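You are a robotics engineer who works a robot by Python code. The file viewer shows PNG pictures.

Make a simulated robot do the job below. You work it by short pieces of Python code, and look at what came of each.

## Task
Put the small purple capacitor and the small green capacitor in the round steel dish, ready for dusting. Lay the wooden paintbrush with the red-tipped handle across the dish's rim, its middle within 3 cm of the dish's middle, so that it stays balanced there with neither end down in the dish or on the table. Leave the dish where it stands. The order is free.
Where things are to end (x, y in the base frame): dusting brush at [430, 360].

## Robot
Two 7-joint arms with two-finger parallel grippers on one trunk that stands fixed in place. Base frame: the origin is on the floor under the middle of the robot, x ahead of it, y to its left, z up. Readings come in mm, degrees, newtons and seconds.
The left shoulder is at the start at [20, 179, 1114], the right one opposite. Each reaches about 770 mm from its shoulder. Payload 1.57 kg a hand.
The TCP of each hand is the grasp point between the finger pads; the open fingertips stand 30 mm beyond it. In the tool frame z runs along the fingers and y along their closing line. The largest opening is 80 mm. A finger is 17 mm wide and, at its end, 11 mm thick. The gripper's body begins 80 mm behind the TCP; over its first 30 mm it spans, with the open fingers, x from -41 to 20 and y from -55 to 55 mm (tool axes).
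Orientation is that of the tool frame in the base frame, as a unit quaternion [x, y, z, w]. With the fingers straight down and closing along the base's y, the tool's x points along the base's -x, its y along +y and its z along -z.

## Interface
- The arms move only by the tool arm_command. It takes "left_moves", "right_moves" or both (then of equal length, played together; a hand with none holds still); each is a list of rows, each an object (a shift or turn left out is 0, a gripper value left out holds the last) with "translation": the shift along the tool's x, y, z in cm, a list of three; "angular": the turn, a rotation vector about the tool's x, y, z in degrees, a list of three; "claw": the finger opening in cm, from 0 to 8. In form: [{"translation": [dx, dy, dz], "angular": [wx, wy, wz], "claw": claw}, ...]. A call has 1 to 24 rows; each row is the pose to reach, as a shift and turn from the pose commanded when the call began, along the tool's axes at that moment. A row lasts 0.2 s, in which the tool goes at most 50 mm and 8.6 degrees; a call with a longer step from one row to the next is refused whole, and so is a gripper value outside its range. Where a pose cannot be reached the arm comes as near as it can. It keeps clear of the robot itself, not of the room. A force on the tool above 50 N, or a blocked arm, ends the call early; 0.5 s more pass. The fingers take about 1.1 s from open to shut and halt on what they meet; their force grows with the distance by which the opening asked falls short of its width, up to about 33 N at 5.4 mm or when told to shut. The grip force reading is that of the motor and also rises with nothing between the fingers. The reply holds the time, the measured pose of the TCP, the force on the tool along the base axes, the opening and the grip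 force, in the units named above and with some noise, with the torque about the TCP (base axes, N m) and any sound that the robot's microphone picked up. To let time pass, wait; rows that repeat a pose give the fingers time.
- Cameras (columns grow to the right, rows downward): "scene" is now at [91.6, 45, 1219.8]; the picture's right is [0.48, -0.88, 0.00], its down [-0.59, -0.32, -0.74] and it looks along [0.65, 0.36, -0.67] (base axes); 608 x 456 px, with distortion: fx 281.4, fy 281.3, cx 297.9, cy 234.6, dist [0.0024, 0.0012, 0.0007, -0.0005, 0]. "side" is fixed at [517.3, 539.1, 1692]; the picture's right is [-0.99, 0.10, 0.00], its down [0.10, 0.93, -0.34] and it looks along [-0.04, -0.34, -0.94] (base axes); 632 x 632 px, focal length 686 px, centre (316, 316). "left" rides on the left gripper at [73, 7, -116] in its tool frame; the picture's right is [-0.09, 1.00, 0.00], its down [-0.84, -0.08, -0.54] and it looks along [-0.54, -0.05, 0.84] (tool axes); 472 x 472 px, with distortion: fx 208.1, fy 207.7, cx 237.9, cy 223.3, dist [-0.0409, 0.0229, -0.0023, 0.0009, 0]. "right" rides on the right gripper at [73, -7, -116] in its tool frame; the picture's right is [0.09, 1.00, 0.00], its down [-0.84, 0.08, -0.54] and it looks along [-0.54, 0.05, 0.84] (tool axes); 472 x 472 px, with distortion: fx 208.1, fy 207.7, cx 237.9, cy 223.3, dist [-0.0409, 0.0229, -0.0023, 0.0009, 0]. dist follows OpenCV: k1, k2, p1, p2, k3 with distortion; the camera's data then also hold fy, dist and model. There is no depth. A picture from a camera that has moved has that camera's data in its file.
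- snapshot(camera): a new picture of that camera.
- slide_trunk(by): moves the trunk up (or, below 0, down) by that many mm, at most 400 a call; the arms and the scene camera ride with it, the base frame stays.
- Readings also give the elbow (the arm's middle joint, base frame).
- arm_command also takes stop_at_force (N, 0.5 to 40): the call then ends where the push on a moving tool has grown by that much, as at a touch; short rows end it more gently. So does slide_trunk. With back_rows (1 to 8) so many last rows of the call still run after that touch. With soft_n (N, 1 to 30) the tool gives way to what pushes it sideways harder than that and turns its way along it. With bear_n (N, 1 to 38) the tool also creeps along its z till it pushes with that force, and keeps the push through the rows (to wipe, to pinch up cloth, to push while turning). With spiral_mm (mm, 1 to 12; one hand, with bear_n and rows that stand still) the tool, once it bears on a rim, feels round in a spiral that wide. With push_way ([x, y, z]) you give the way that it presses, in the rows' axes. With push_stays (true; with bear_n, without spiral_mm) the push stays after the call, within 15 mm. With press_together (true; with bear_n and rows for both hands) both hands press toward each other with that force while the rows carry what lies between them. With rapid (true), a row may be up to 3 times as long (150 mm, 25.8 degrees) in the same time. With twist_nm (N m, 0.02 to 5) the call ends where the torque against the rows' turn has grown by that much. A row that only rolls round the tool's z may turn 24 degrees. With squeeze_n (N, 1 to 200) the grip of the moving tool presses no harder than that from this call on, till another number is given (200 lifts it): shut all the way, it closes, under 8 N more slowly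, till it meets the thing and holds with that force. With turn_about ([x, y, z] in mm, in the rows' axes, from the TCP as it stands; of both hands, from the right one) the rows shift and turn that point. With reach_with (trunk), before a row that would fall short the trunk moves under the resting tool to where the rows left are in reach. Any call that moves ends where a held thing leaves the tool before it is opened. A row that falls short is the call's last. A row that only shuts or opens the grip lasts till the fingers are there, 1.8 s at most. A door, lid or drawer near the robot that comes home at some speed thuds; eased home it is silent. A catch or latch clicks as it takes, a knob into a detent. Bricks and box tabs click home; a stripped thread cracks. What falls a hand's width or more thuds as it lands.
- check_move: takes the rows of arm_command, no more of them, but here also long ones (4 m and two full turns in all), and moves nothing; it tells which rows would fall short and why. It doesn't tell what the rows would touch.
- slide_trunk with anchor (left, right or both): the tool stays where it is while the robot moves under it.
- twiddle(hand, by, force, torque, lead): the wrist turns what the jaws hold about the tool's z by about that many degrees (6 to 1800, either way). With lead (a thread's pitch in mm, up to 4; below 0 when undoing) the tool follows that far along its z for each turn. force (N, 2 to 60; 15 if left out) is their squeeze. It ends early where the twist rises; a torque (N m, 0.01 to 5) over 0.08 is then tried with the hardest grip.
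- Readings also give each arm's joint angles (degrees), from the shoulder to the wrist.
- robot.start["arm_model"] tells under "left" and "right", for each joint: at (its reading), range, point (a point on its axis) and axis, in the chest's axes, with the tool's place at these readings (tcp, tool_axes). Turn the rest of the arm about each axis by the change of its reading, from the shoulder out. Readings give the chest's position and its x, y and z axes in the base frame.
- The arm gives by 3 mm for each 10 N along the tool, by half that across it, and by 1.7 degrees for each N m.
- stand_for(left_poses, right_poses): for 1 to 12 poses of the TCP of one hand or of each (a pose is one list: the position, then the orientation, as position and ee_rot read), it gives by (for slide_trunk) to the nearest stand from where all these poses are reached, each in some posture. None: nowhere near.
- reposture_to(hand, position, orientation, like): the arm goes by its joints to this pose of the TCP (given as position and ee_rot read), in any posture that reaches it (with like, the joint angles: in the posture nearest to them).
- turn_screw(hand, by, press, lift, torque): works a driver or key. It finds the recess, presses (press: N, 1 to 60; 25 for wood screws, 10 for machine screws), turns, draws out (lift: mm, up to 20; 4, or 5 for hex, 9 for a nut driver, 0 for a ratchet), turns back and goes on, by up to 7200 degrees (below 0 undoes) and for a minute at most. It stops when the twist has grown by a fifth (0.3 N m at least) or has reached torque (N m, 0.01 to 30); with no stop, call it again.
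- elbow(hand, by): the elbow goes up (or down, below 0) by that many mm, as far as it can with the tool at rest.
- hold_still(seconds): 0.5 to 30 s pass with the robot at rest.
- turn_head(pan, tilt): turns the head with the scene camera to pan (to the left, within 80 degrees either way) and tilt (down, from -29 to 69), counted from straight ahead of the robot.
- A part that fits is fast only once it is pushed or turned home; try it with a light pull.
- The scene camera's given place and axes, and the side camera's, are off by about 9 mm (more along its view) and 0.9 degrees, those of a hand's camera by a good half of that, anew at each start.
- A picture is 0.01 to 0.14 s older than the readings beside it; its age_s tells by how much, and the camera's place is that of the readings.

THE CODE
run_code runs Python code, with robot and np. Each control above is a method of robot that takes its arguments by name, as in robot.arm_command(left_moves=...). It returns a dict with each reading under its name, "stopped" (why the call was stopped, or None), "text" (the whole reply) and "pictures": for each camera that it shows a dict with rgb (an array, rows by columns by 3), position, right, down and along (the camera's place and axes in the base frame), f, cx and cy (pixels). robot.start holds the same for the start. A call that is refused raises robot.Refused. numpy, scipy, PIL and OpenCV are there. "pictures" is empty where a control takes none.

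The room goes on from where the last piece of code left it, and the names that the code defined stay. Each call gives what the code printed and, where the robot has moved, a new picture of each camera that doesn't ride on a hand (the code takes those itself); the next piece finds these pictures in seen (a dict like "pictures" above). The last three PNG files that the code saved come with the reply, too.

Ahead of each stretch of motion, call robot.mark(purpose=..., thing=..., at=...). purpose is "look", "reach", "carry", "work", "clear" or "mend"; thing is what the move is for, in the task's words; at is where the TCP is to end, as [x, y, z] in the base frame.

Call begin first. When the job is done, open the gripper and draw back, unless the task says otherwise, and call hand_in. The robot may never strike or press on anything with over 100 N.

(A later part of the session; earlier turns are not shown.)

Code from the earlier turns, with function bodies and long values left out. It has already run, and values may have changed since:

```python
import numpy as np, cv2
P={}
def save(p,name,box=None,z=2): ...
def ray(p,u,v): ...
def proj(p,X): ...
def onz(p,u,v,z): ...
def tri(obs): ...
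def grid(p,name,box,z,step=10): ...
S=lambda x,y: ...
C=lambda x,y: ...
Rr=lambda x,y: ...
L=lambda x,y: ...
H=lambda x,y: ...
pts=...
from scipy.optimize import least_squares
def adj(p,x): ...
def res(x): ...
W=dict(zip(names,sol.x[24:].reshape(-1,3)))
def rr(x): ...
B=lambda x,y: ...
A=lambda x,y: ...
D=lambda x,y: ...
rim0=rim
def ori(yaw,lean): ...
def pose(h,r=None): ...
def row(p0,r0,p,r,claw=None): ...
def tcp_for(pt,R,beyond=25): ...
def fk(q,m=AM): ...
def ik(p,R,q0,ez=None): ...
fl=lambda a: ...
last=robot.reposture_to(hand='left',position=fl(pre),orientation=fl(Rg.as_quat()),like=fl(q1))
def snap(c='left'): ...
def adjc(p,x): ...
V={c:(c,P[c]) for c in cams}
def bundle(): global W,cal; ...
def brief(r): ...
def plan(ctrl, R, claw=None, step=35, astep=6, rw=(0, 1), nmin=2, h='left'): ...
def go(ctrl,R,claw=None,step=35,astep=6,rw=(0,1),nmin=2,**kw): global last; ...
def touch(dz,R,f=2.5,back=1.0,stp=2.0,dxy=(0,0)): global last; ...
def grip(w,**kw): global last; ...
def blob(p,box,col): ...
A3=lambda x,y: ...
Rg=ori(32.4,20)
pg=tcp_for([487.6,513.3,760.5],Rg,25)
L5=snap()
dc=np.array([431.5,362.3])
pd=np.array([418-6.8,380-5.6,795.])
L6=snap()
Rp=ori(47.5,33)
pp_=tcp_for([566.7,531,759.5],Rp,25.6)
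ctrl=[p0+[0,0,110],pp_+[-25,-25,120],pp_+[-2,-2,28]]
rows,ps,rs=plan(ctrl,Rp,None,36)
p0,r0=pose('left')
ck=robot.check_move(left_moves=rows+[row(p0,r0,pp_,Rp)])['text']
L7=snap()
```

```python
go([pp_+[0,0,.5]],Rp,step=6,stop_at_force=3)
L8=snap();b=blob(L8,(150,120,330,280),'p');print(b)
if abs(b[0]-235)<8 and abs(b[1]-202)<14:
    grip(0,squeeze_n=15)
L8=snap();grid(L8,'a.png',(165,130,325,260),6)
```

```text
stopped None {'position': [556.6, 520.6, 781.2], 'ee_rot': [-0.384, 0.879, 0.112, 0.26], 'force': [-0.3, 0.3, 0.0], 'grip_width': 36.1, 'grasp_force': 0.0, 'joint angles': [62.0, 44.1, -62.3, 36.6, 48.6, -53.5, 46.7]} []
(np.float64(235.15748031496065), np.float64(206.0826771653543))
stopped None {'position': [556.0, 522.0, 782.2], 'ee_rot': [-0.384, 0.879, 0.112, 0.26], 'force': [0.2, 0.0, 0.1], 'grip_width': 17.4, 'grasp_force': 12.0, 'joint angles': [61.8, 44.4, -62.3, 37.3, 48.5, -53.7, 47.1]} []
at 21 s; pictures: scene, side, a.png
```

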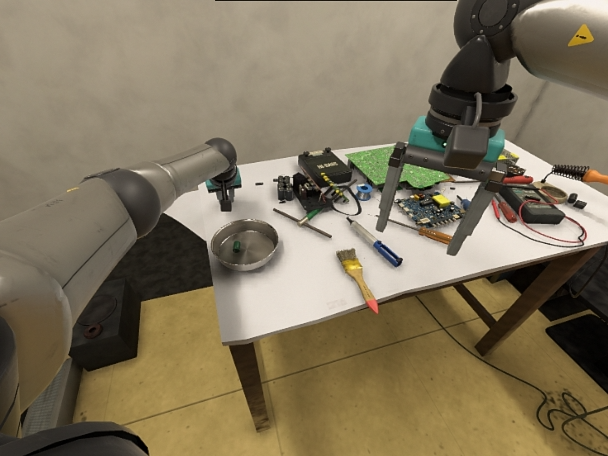

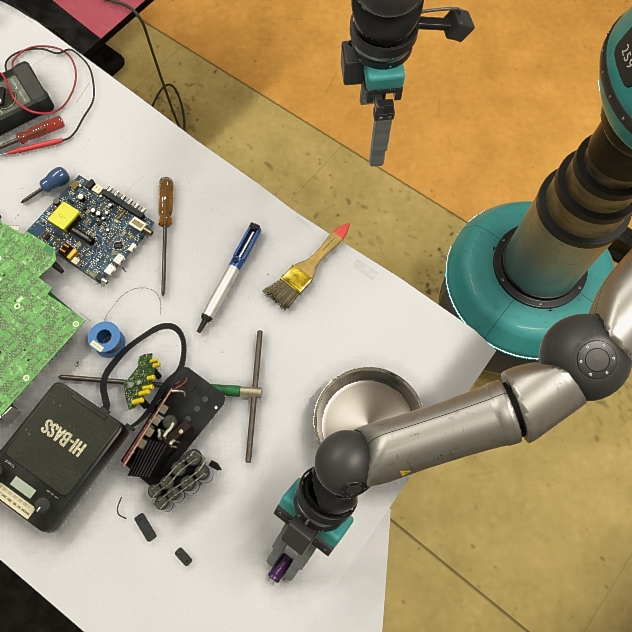

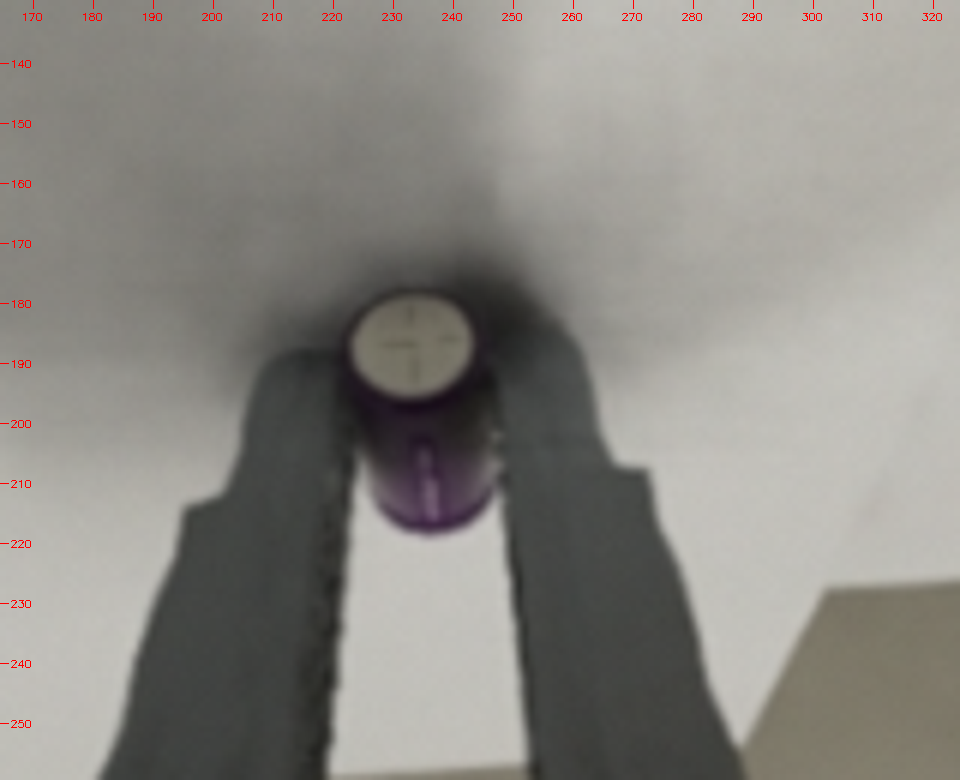

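```python
gp=onz(adjc(seen['scene'],cal['scene']),*blob(seen['scene'],(222,232,262,262),'g'),772);print('green',gp)
p0,r0=pose('left')
Rd=ori(43,33)
pd=tcp_for([451,348,773],Rd,25.6)
robot.mark(purpose='carry',thing='small purple capacitor',at=fl(pd))
ctrl=[p0+[-15,-15,100],pd+[0,0,115],pd+[0,0,8]]
rows,ps,rs=plan(ctrl,Rd,None,33)
print([(round(np.linalg.norm(p[:2]+[10,10]-dc)),round(p[2]-32)) for p in ps])
ck=robot.check_move(left_moves=rows)['text'];print(ck)
if 'every row' in ck and np.linalg.norm(gp[:2]-[451,348])>41:
    go(ctrl,Rd,step=33)
    if not last['stopped'] and last['left_grip_width']>10:
        touch(12,Rd,f=2,back=0,stp=2)
L9=snap();save(L9,'a.png')
```

```text
green [425.48289454 383.17157058 772.        ]
[(217, 750), (214, 759), (208, 774), (195, 791), (177, 809), (152, 823), (124, 834), (94, 839), (65, 837), (41, 829), (27, 814), (24, 795), (24, 780), (24, 770)]
every row is in reach
stopped None {'position': [442.4, 335.7, 799.6], 'ee_rot': [-0.353, 0.891, 0.106, 0.264], 'force': [0.3, 0.3, -0.5], 'grip_width': 17.3, 'grasp_force': 12.2, 'joint angles': [52.9, 62.3, -71.2, 108.3, 36.1, -81.8, 93.0]} []
stopped stopped in row 5 (left hand): the force on the tool changed by as much as was asked; the commanded pose now lies on the row's line, as far along as the tool got {'position': [441.7, 336.5, 794.8], 'ee_rot': [-0.353, 0.891, 0.106, 0.264], 'force': [0.3, -0.4, 0.8], 'grip_width': 17.3, 'grasp_force': 12.9, 'joint angles': [52.3, 62.2, -71.3, 107.9, 35.7, -81.2, 93.1]} []
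at 25 s; pictures: scene, side, a.png
```

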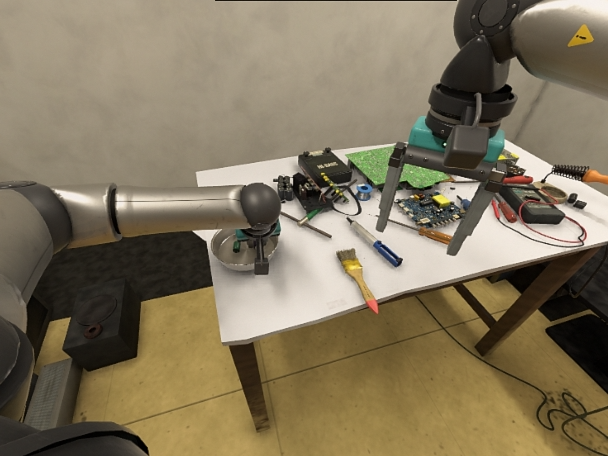

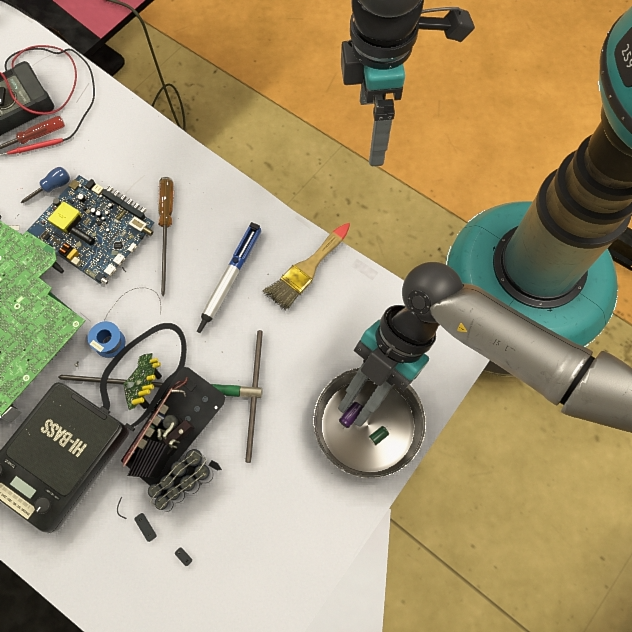

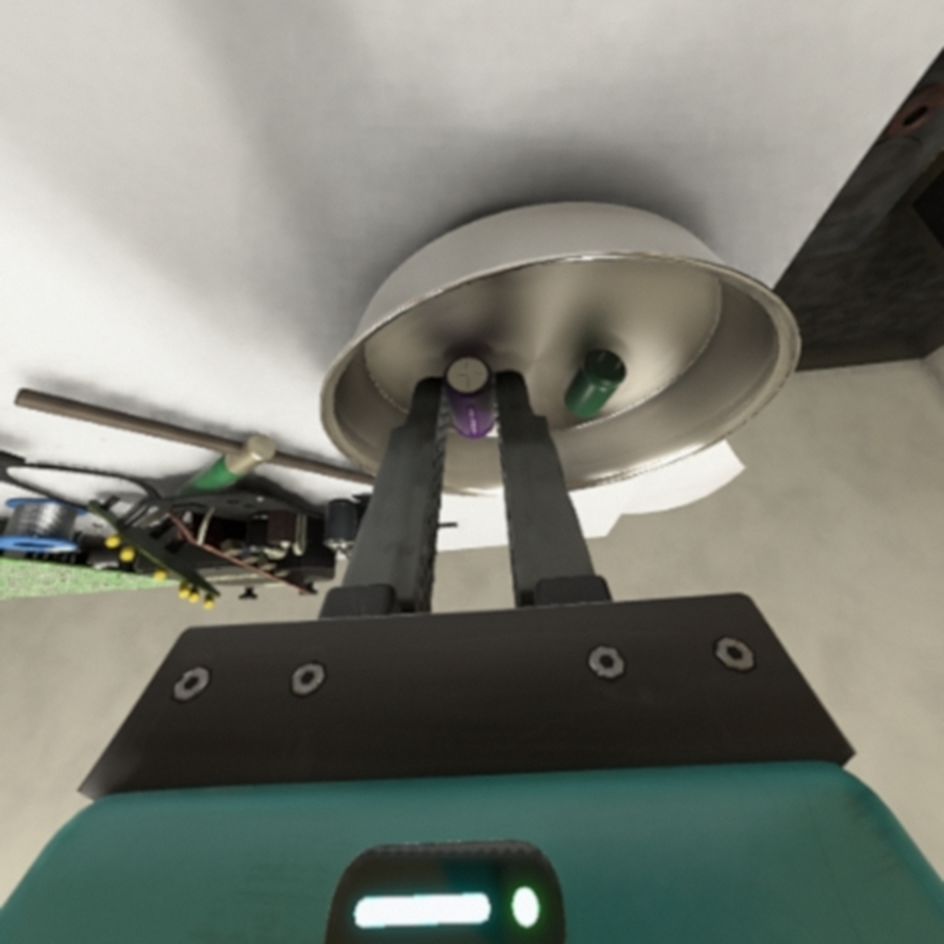

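```python
Sd=adjc(P['side'],cal['side'])
bp={n:onz(Sd,*B(*xy),758) for n,xy in dict(tip=(797,103),f1=(343,441),f2=(502,551),f3=(402,668),f4=(243,548),b1=(102,648),b2=(285,798),bm=(195,725)).items()}
fc=(bp['f1']+bp['f2']+bp['f3']+bp['f4'])/4;ax=fc-bp['tip'];yawb=np.degrees(np.arctan2(ax[1],ax[0]));print(fc,yawb,np.linalg.norm(ax))
ax/=np.linalg.norm(ax)
Rb=ori(yawb,0);pb=fc-3*ax;pb[2]=781.5
p0,r0=pose('left')
robot.mark(purpose='clear',thing='small purple capacitor',at=fl(p0))
grip(30)
p0,r0=pose('left')
ctrl=[p0+[0,0,115],pb+[0,20,110],pb+[0,0,38]]
rows,ps,rs=plan(ctrl,Rb,None,36)
for i,r_ in enumerate(rows):
    if i>=4: r_['claw']=6.0
print([(round(np.linalg.norm((p+r.apply([0,-28,30]))[:2]-dc)),round(p[2]-31)) for p,r in zip(ps,rs)])
pr,rr_=pose('right');n=len(rows)
rrows=[row(pr,rr_,pr+np.array([-20,-90,0])*(3*u*u-2*u**3),rr_) for u in np.arange(1,n+1)/n]
ck=robot.check_move(left_moves=rows+[row(p0,r0,pb,Rb)],right_moves=rrows+rrows[-1:])['text'];print(ck)
if 'every row' in ck:
    robot.mark(purpose='reach',thing='wooden paintbrush with the red-tipped handle',at=fl(pb))
    last=robot.arm_command(left_moves=rows,right_moves=rrows);brief(last)
L10=snap();save(L10,'a.png')
```

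```text
[508.47007328 133.15115571 758.        ] 43.329547885938005 123.32555925218753
stopped None {'position': [441.6, 336.6, 794.8], 'ee_rot': [-0.353, 0.891, 0.106, 0.264], 'force': [-0.3, -0.2, 0.4], 'grip_width': 30.2, 'grasp_force': 0.1, 'joint angles': [52.3, 62.2, -71.3, 107.9, 35.7, -81.2, 93.1]} []
[(54, 764), (54, 775), (59, 794), (72, 817), (97, 835), (129, 844), (165, 846), (199, 841), (229, 830), (251, 815), (264, 799), (269, 788)]
every row is in reach
stopped None {'position': [506.1, 131.6, 818.7], 'ee_rot': [-0.369, 0.93, 0.001, 0.0], 'force': [0.1, 0.5, -0.4], 'grip_width': 60.3, 'grasp_force': 0.1, 'joint angles': [66.2, 24.1, -63.8, 68.3, 63.8, -95.8, 81.0]} []
at 29 s; pictures: scene, side, a.png
```

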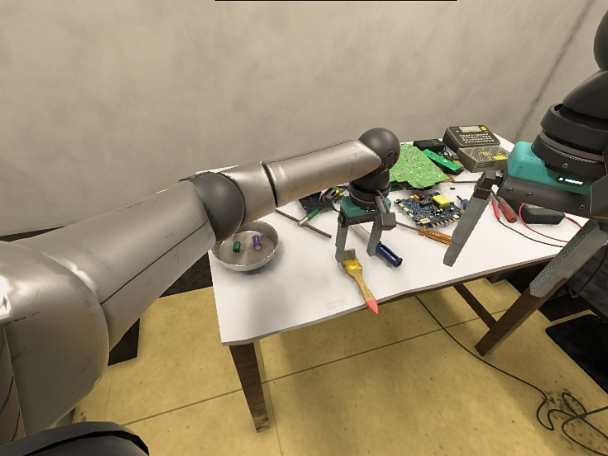

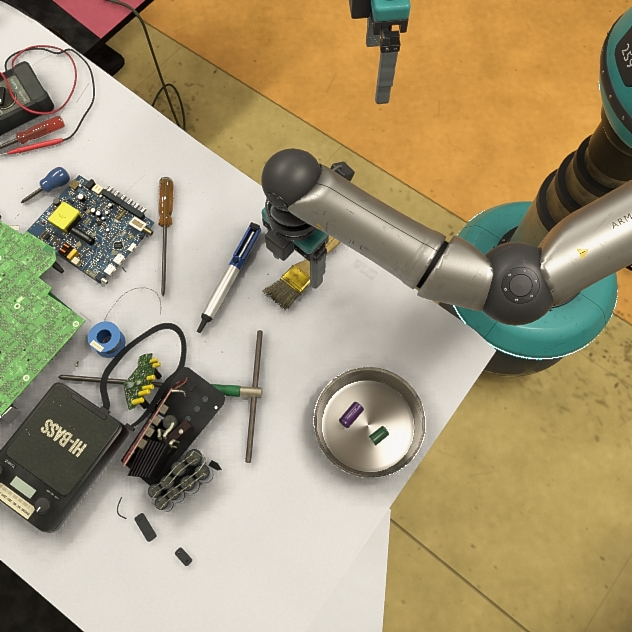

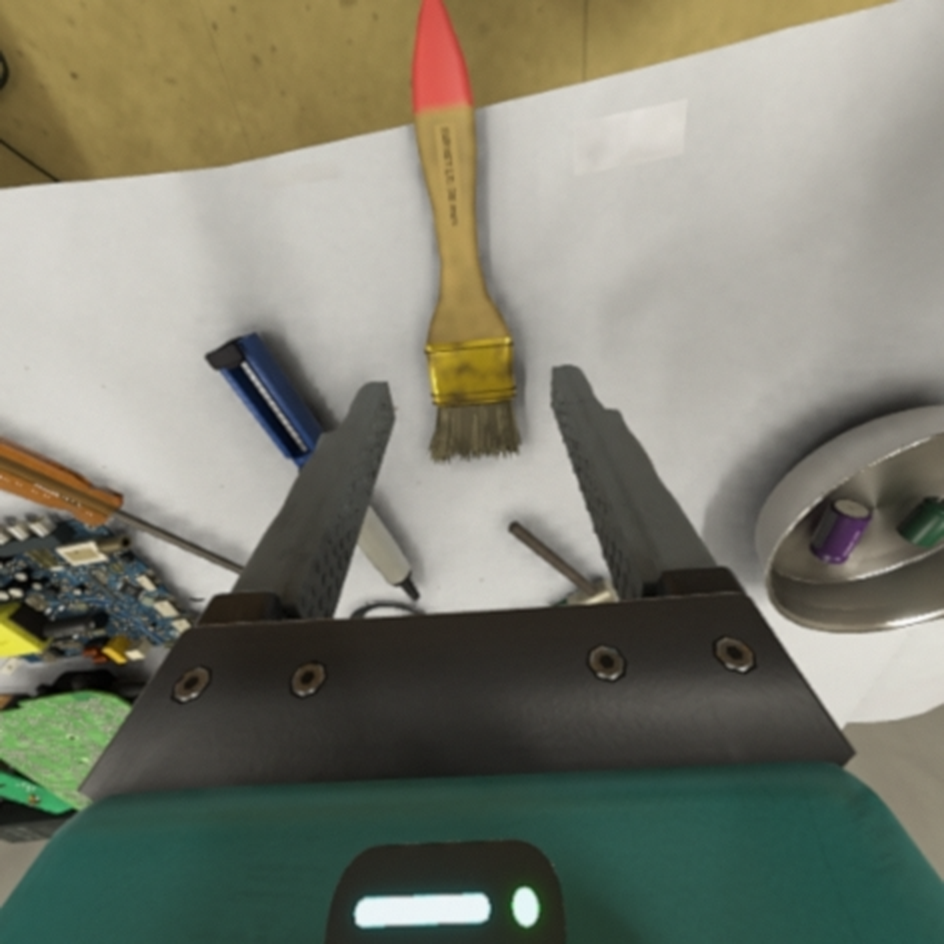

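```python
V['L10']=('left',L10)
pts['T1']['L10']=H(513,525)
pts['mark']['L10']=H(630,138)
pts['f1']=dict(side=B(343,441),L10=H(427,347),scene=C(837,387),right=Rr(168,345))
pts['f2']=dict(side=B(502,551),L10=H(512,339),scene=C(750,404),right=Rr(238,303))
pts['fc']=dict(side=B(372,552),L10=H(472,372),scene=C(783,372))
pts['red']=dict(side=B(703,206),L10=H(443,107),scene=C(880,552),right=Rr(100,192))
pts['bm']=dict(side=B(195,725),L10=H(476,457),scene=C(752,297))
bundle()
rim=dict(rim0);Q={v:adjc(p,cal[c]) for v,(c,p) in V.items()}
Q['L6']=adjc(L6,cal['left']);Q['L9']=adjc(L9,cal['left'])
rim['L6']=[H(169,370),H(633,390),H(390,230),H(300,520),H(470,535),H(230,273),H(560,290),H(600,472),H(210,458)]
rim['L9']=[H(321,405),H(800,345),H(600,252),H(470,495),H(680,462),H(420,296),H(750,283)]
rim['L3']=[H(440,209),H(200,132),H(700,110)]
rim['L1']=[H(450,197),H(280,120),H(620,95)]
so=least_squares(rr,[430,360,795,74]);print(so.x,np.round(so.fun,1))
rim={k:rim[k] for k in ['L6','L9','L3','L1']}
so=least_squares(rr,[430,360,795,74]);print(so.x,np.round(so.fun,1))
p0,r0=pose('left')
for k in ['tip','red','fc','bm','f1','f2']: print(k,r0.inv().apply(W[k]-p0).round(1))
grid(L10,'a.png',(175,140,305,250),7)
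```

```text
20.797397693462045 [[-0.59  0.64 -3.73  0.19 -0.19  0.07]
 [ 3.23  1.01 -8.33 -0.37  0.29  0.  ]
 [ 2.03  3.99  2.01 -0.03  0.4   0.08]
 [-0.66  0.76  5.31 -0.01 -0.29  0.32]]
dishc [432.3 362.8 762.2]
tip [419.4  46.2 753.8]
T1 [569.  209.3 758.9]
T2 [599.  395.1 755.7]
pen [657.1 202.8 760.2]
green [540.6 470.7 758.5]
purple [567.1 531.4 759.8]
corner [233.4 270.5 749.7]
mark [404.3 124.4 749.2]
dot [551.1 116.7 749. ]
green2 [487.8 513.6 759.7]
f1 [512.2 110.1 757.4]
f2 [485.4 137.1 759.9]
fc [509.1 133.2 757.9]
red [439.8  66.8 756.3]
bm [545.1 163.7 757.7]
[431.29844943 362.06403511 793.09045598  74.33540121] [-0.4  1.  -0.1  0.4  0.1  0.7  1.9 -0.7 -0.8  0.6  0.2  1.4 -3.7  0.7
  0.6 -0.4 -0.9  0.7  0.1 -2.9  1.4  1.1 -0.1 -1.4  1.4 -0.4  0.8 -3.
 -2.3 -0.5  0.  -0.8  4.8  1.4 -1.4 -1.9 -0.9 -0.1 -0.8  0.2  0.4 -0.9
  1.6  0.2 -0.7  0.8 -0.1  1.3  0.6  1.5 -0.5]
[431.98713189 362.13686882 793.35746915  74.36472436] [-0.6  0.4 -0.   3.6  0.3 -1.  -1.2 -1.1 -0.7 -1.   0.7  1.2 -2.4  0.9
  0.7  0.1  0.1 -1.   1.  -0.1  0.6 -0.6]
tip [121.7  -2.9  64.8]
red [92.8 -1.8 62.4]
fc [-3.3 -1.  60.8]
bm [-50.3  -3.4  61. ]
f1 [ 10.4 -20.   61.2]
f2 [11.3 18.1 58.9]
at 29 s; pictures: a.png
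```

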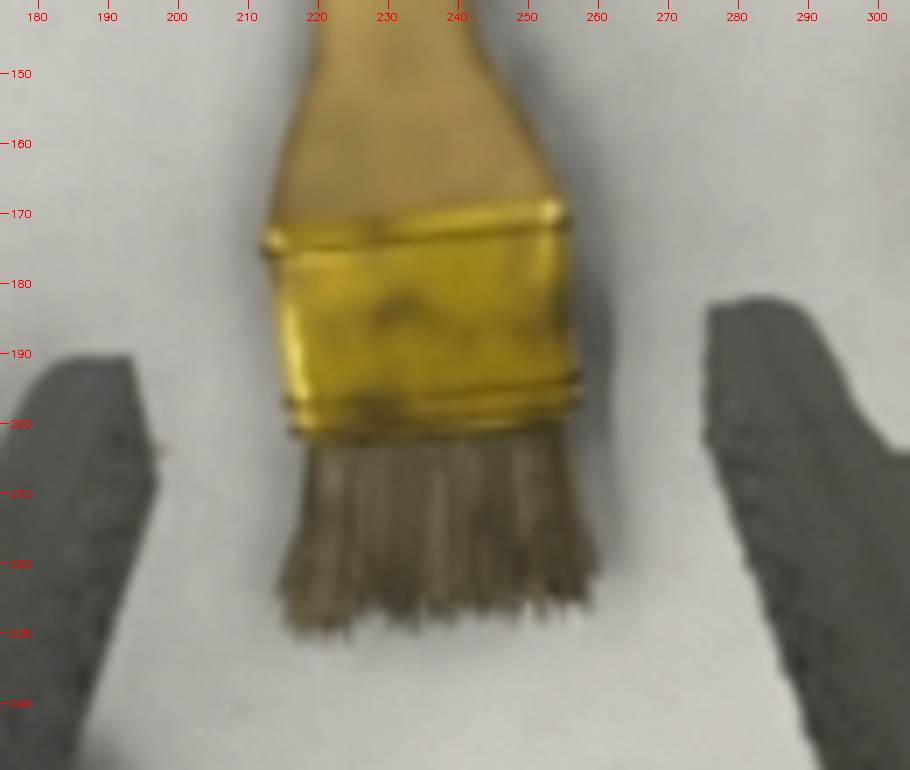

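```python
pb=np.array([506.8,131.0,780.0])
robot.mark(purpose='reach',thing='wooden paintbrush with the red-tipped handle',at=fl(pb))
go([pb],Rb,step=7,stop_at_force=3)
L11=snap();im=L11['rgb'][130:270,150:330].astype(int)
m=(im[...,0]>im[...,2]*3+10)&(im[...,1]>.75*im[...,0]);y,x=np.nonzero(m);print(x.mean()+150,y.mean()+130,m.sum())
if abs(x.mean()+150-236)<6 and abs(y.mean()+130-208)<12 and last['left_position'][2]<783 and last['left_force'][2]<4:
    grip(0,squeeze_n=20)
L11=snap();save(L11,'a.png');stb=last
```

```text
stopped None {'position': [506.8, 129.8, 781.8], 'ee_rot': [-0.368, 0.93, 0.0, 0.002], 'force': [1.9, 0.7, 0.9], 'grip_width': 60.3, 'grasp_force': 0.0, 'joint angles': [63.0, 22.7, -64.7, 64.7, 61.5, -91.1, 79.3]} []
236.95919732441473 203.9257525083612 1495
stopped None {'position': [506.8, 129.8, 781.7], 'ee_rot': [-0.369, 0.929, 0.0, 0.002], 'force': [0.1, 0.1, -0.4], 'grip_width': 38.3, 'grasp_force': 17.8, 'joint angles': [63.0, 22.7, -64.7, 64.7, 61.5, -91.1, 79.4]} []
at 32 s; pictures: scene, side, a.png
```

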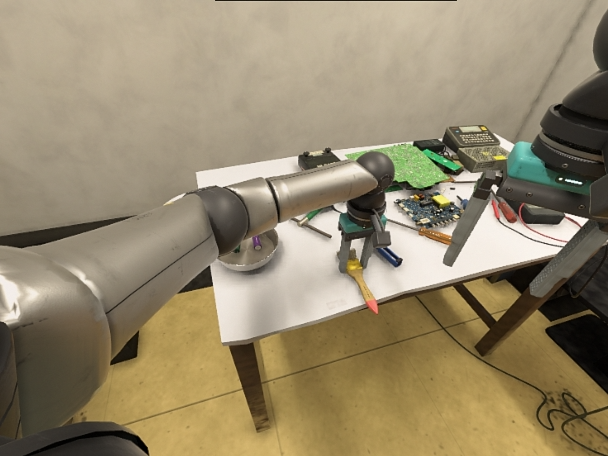

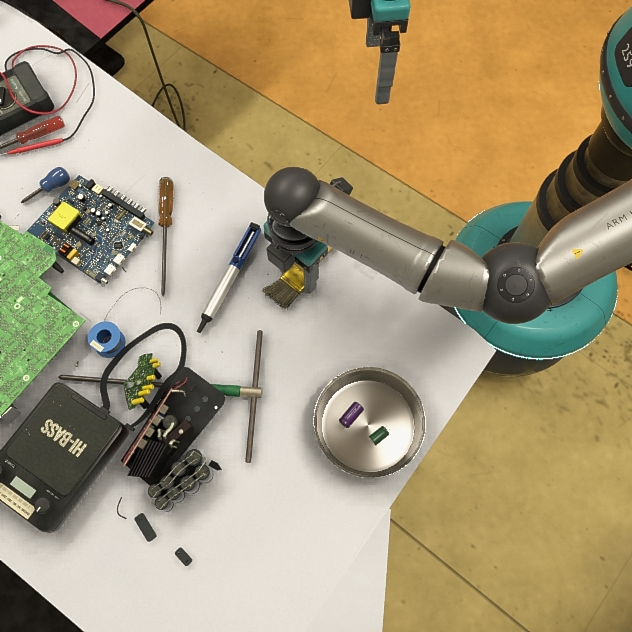

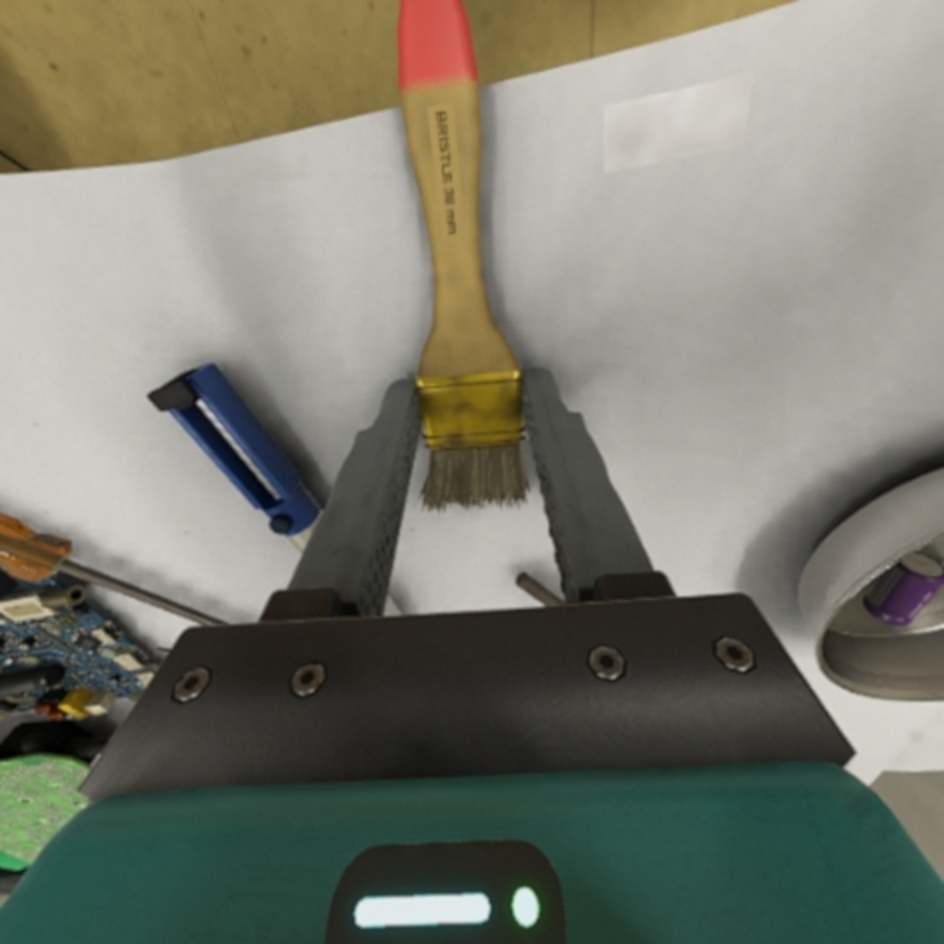

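```python
dc=np.array([431.7,362.1])
p0,r0=pose('left')
inh={k:r0.inv().apply(W[k]-p0) for k in ['tip','red','fc','bm']};print(inh)
mid=(inh['tip'][0]+inh['bm'][0])/2
pl=np.r_[dc,825.]-Rb.apply([mid,0,0]);print(pl)
robot.mark(purpose='carry',thing='wooden paintbrush with the red-tipped handle',at=fl(pl))
ctrl=[p0+[0,0,100],pl+[0,0,70],pl+[0,0,10]]
rows,ps,rs=plan(ctrl,Rb,None,30)
print([(round(np.linalg.norm(p[:2]-dc)),round(p[2]-32)) for p in ps])
ck=robot.check_move(left_moves=rows+[row(p0,r0,pl,Rb)])['text'];print(ck)
if 'every row' in ck: go(ctrl,Rb,step=30)
L12=snap();save(L12,'a.png')
grid(snap('side'),'b.png',(290,340,450,500),6);grid(snap('scene'),'c.png',(190,190,300,290),8)
```

```text
{'tip': array([120.99957234,  -0.82638587,  27.42259181]), 'red': array([92.08229866,  0.19174841, 25.08073855]), 'fc': array([-3.94791404,  0.91818826, 23.84907338]), 'bm': array([-51.01679363,  -1.53913068,  24.16765144])}
[457.15340072 386.11086673 825.        ]
[(244, 750), (244, 758), (240, 771), (230, 787), (214, 802), (193, 814), (168, 825), (141, 832), (114, 837), (86, 839), (62, 838), (42, 836), (31, 830), (31, 821), (34, 811), (35, 803)]
every row is in reach
stopped None {'position': [457.2, 386.7, 834.3], 'ee_rot': [-0.368, 0.93, -0.001, 0.0], 'force': [-1.3, -0.2, -0.6], 'grip_width': 38.3, 'grasp_force': 17.7, 'joint angles': [61.8, 56.0, -57.9, 70.6, 73.0, -92.3, 53.1]} []
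at 35 s; pictures: scene, side, a.png, b.png, c.png
```

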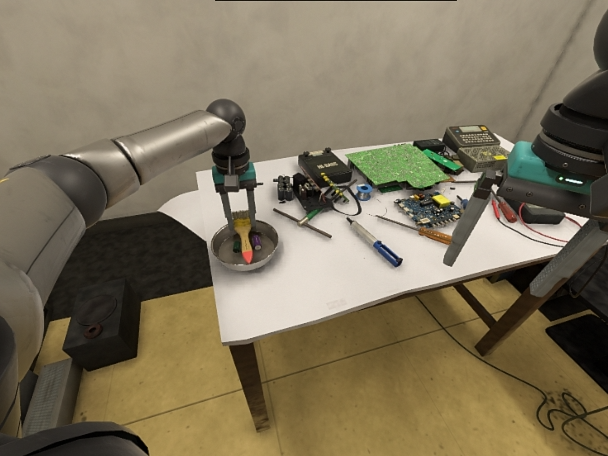

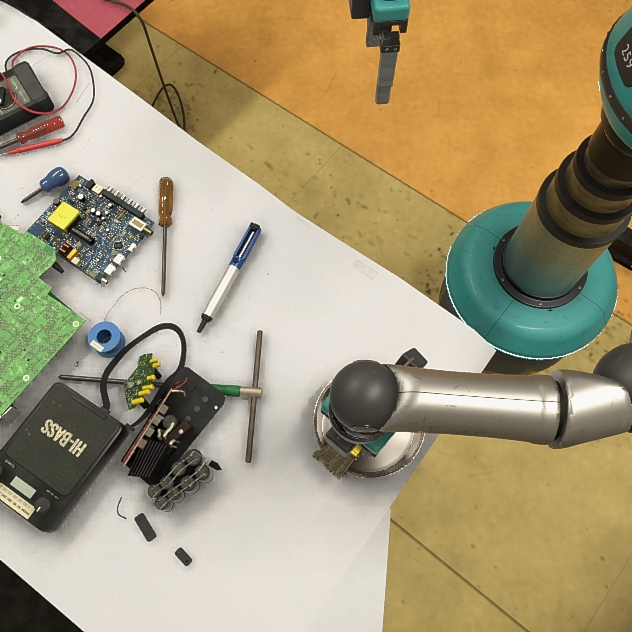

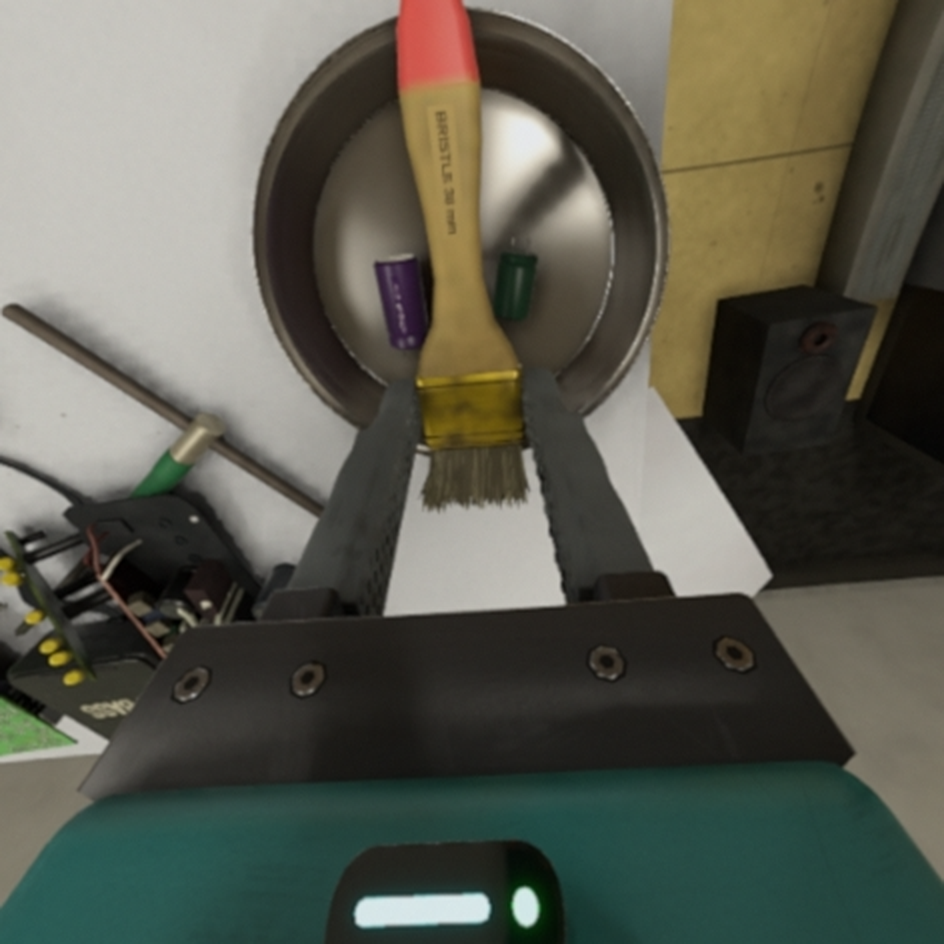

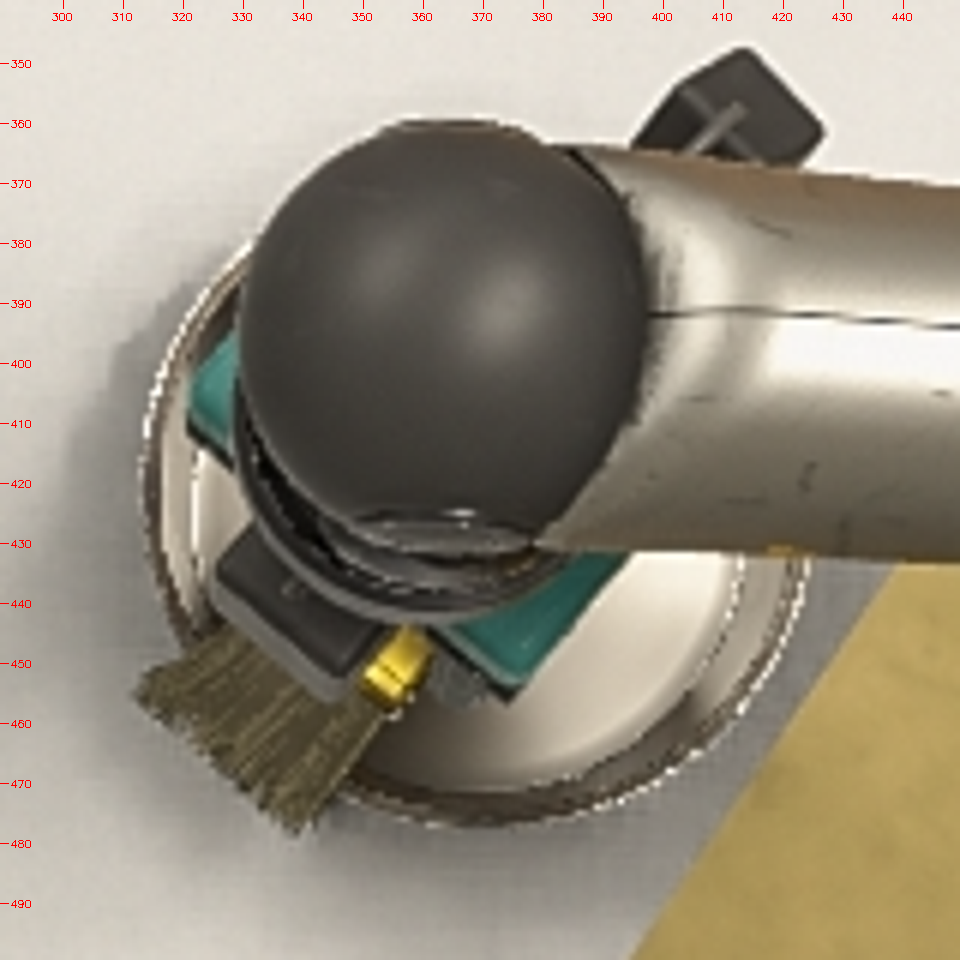

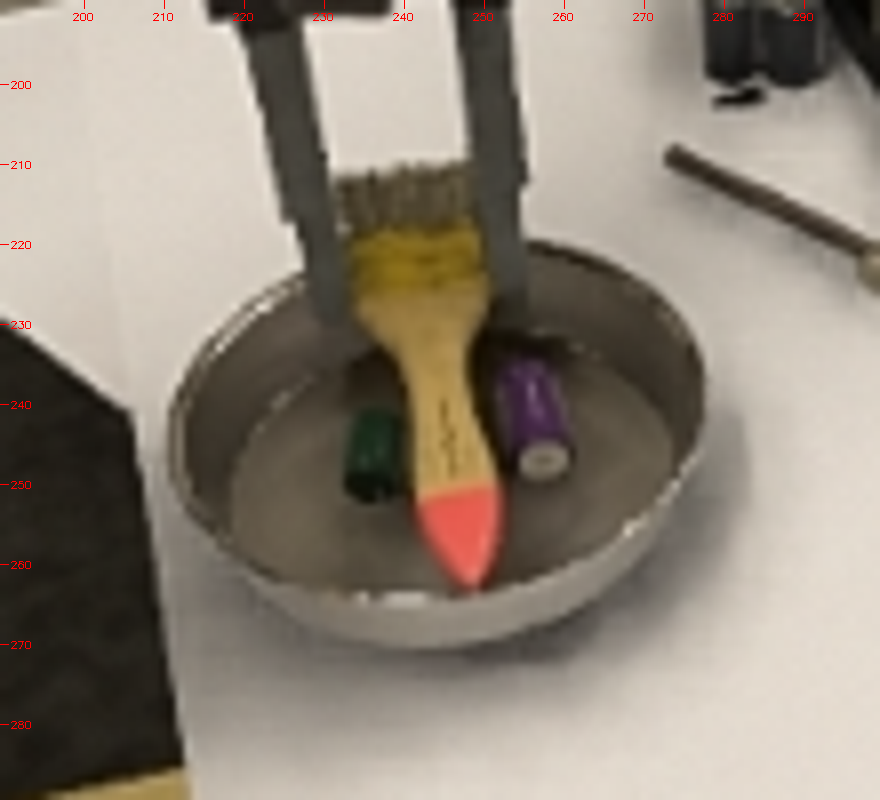

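```python
Q['L12']=adjc(L12,cal['left'])
rim={'L12':[H(254,235),H(668,235),H(480,8),H(390,17),H(320,69),H(590,62),H(310,379),H(630,360),H(355,427)]}
so=least_squares(lambda x:rr([x[0],x[1],793.2,x[2]]),[430,360,74]);print(so.x,np.round(so.fun,1))
p0,r0=pose('left')
tipw=p0+r0.apply(inh['tip']);bmw=p0+r0.apply(inh['bm'])
tips=onz(adjc(seen['scene'],cal['scene']),190+473/8-.5,190+590/8-.5,tipw[2])
print(np.linalg.norm(tipw[:2]-so.x[:2]),np.linalg.norm(tips[:2]-so.x[:2]),np.linalg.norm(bmw[:2]-so.x[:2]))
d=so.x[:2]-(tipw+bmw)[:2]/2;print(d)
if np.linalg.norm(d)<4:
    touch(16,Rb,f=2,back=0,stp=1.6,dxy=d)
L13=snap();save(L13,'a.png')
grid(snap('side'),'b.png',(290,340,450,500),6);grid(snap('scene'),'c.png',(190,190,300,290),8)
```

```text
[432.13103035 362.40780938  72.73713208] [-0.   0.5  0.2  0.5 -0.6 -0.1 -1.4 -0.9  1.7]
86.11687404347609 86.98340356694291 85.90851110376761
[-0.38013938  0.56140967]
stopped stopped in row 9 (left hand): the force on the tool changed by as much as was asked; the commanded pose now lies on the row's line, as far along as the tool got {'position': [456.7, 386.9, 822.3], 'ee_rot': [-0.368, 0.93, -0.001, 0.001], 'force': [0.4, 0.0, 1.3], 'grip_width': 38.3, 'grasp_force': 17.7, 'joint angles': [60.5, 55.7, -58.0, 70.0, 72.6, -90.8, 52.7]} []
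at 38 s; pictures: scene, side, a.png, b.png, c.png
```

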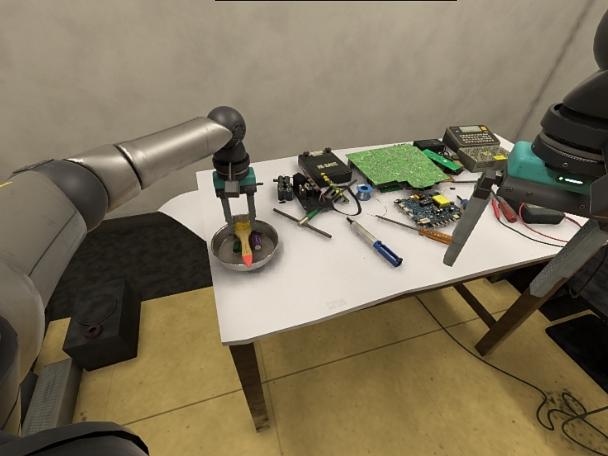

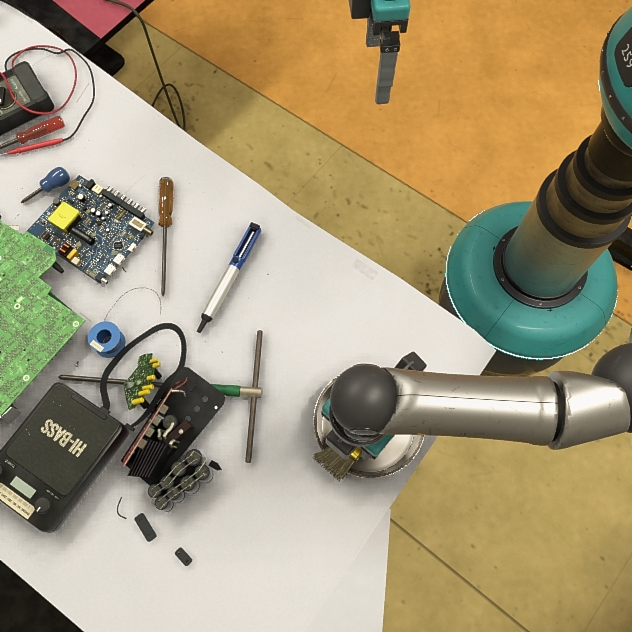

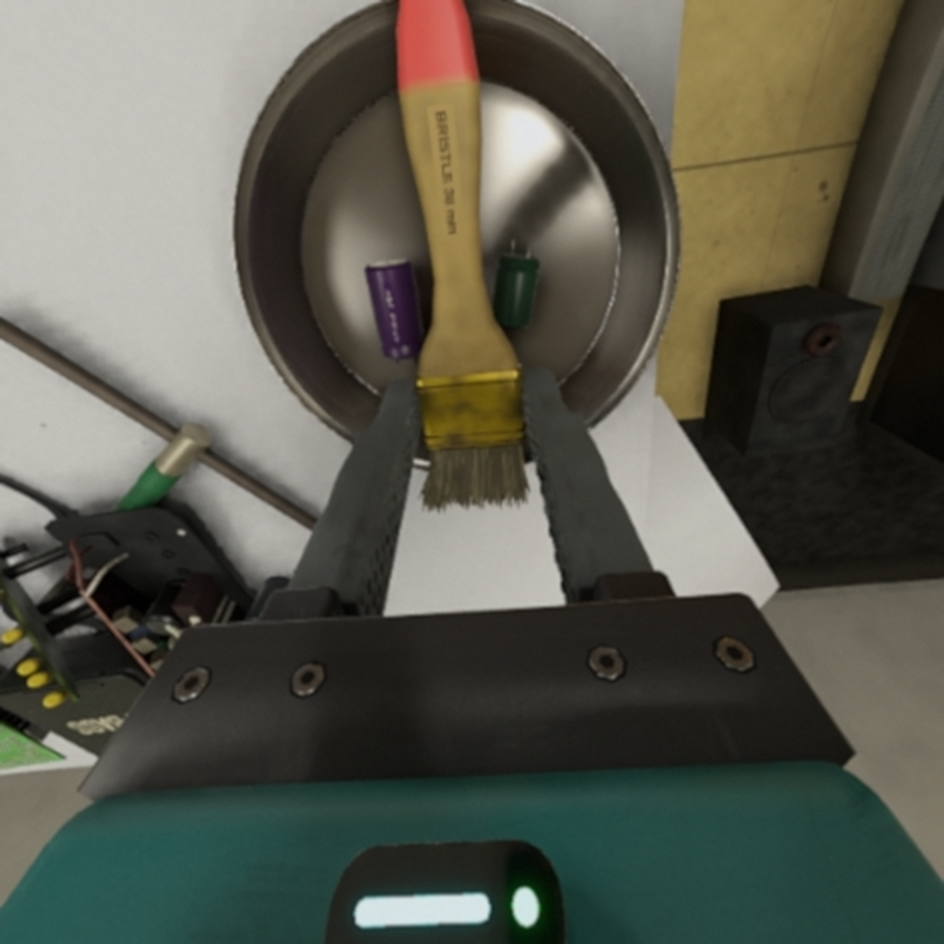

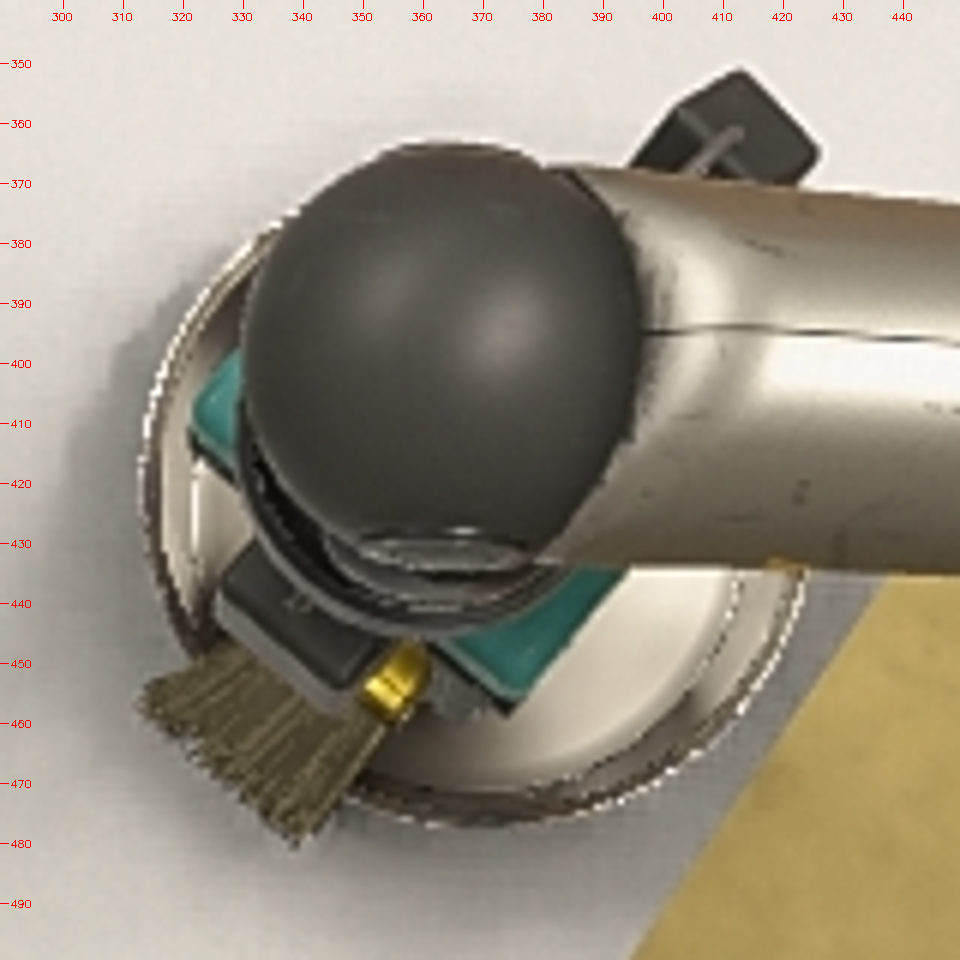

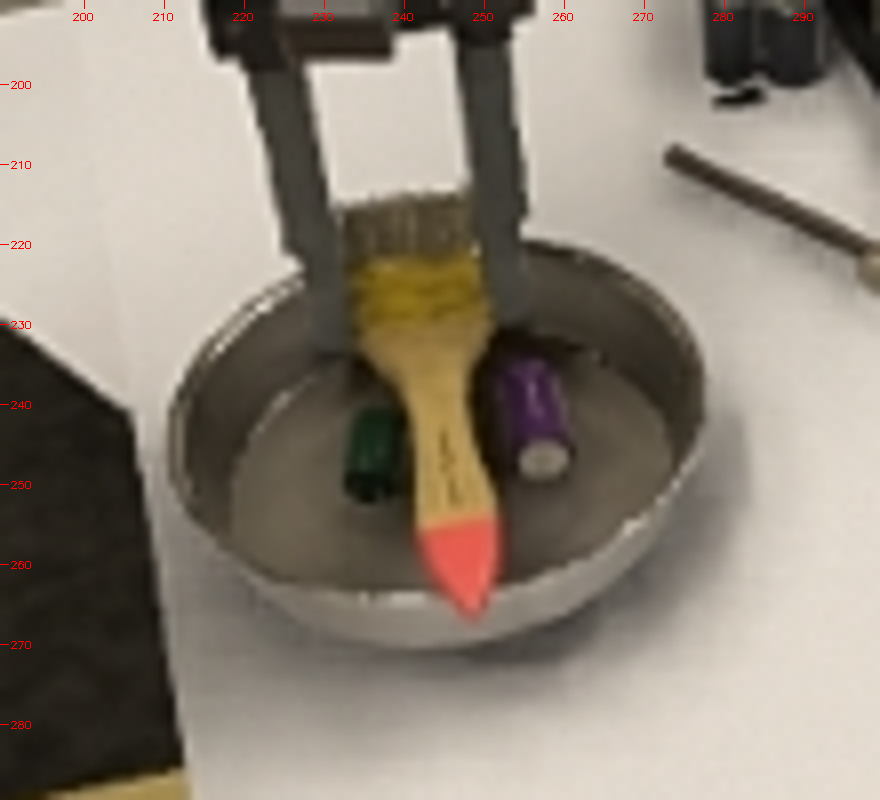

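```python
pe=np.array([330,380,960.])
robot.mark(purpose='clear',thing='wooden paintbrush with the red-tipped handle',at=fl(pe))
grip(54)
L14=snap();save(L14,'a.png')
p0,r0=pose('left')
ctrl=[p0+[0,0,70],p0+[0,0,125],pe]
rows,ps,rs=plan(ctrl,Rb,None,28)
for r_ in rows[3:]: r_['claw']=8.0
ck=robot.check_move(left_moves=rows)['text'];print(ck)
if 'every row' in ck:
    last=robot.arm_command(left_moves=rows);brief(last)
S5=snap('side');C5=snap('scene')
grid(S5,'b.png',(290,340,450,500),6);grid(C5,'c.png',(190,190,300,290),8)
```

```text
stopped None {'position': [456.6, 386.9, 822.2], 'ee_rot': [-0.368, 0.93, -0.001, 0.001], 'force': [0.3, 0.0, -0.3], 'grip_width': 53.8, 'grasp_force': 0.0, 'joint angles': [60.5, 55.7, -58.0, 70.0, 72.6, -90.8, 52.8]} []
every row is in reach
stopped None {'position': [330.5, 379.9, 960.5], 'ee_rot': [-0.371, 0.929, -0.002, -0.002], 'force': [0.3, 0.0, -0.5], 'grip_width': 80.0, 'grasp_force': 0.1, 'joint angles': [61.7, 81.8, -47.5, 108.1, 91.0, -104.9, 68.6]} []
at 41 s; pictures: scene, side, a.png, b.png, c.png
```

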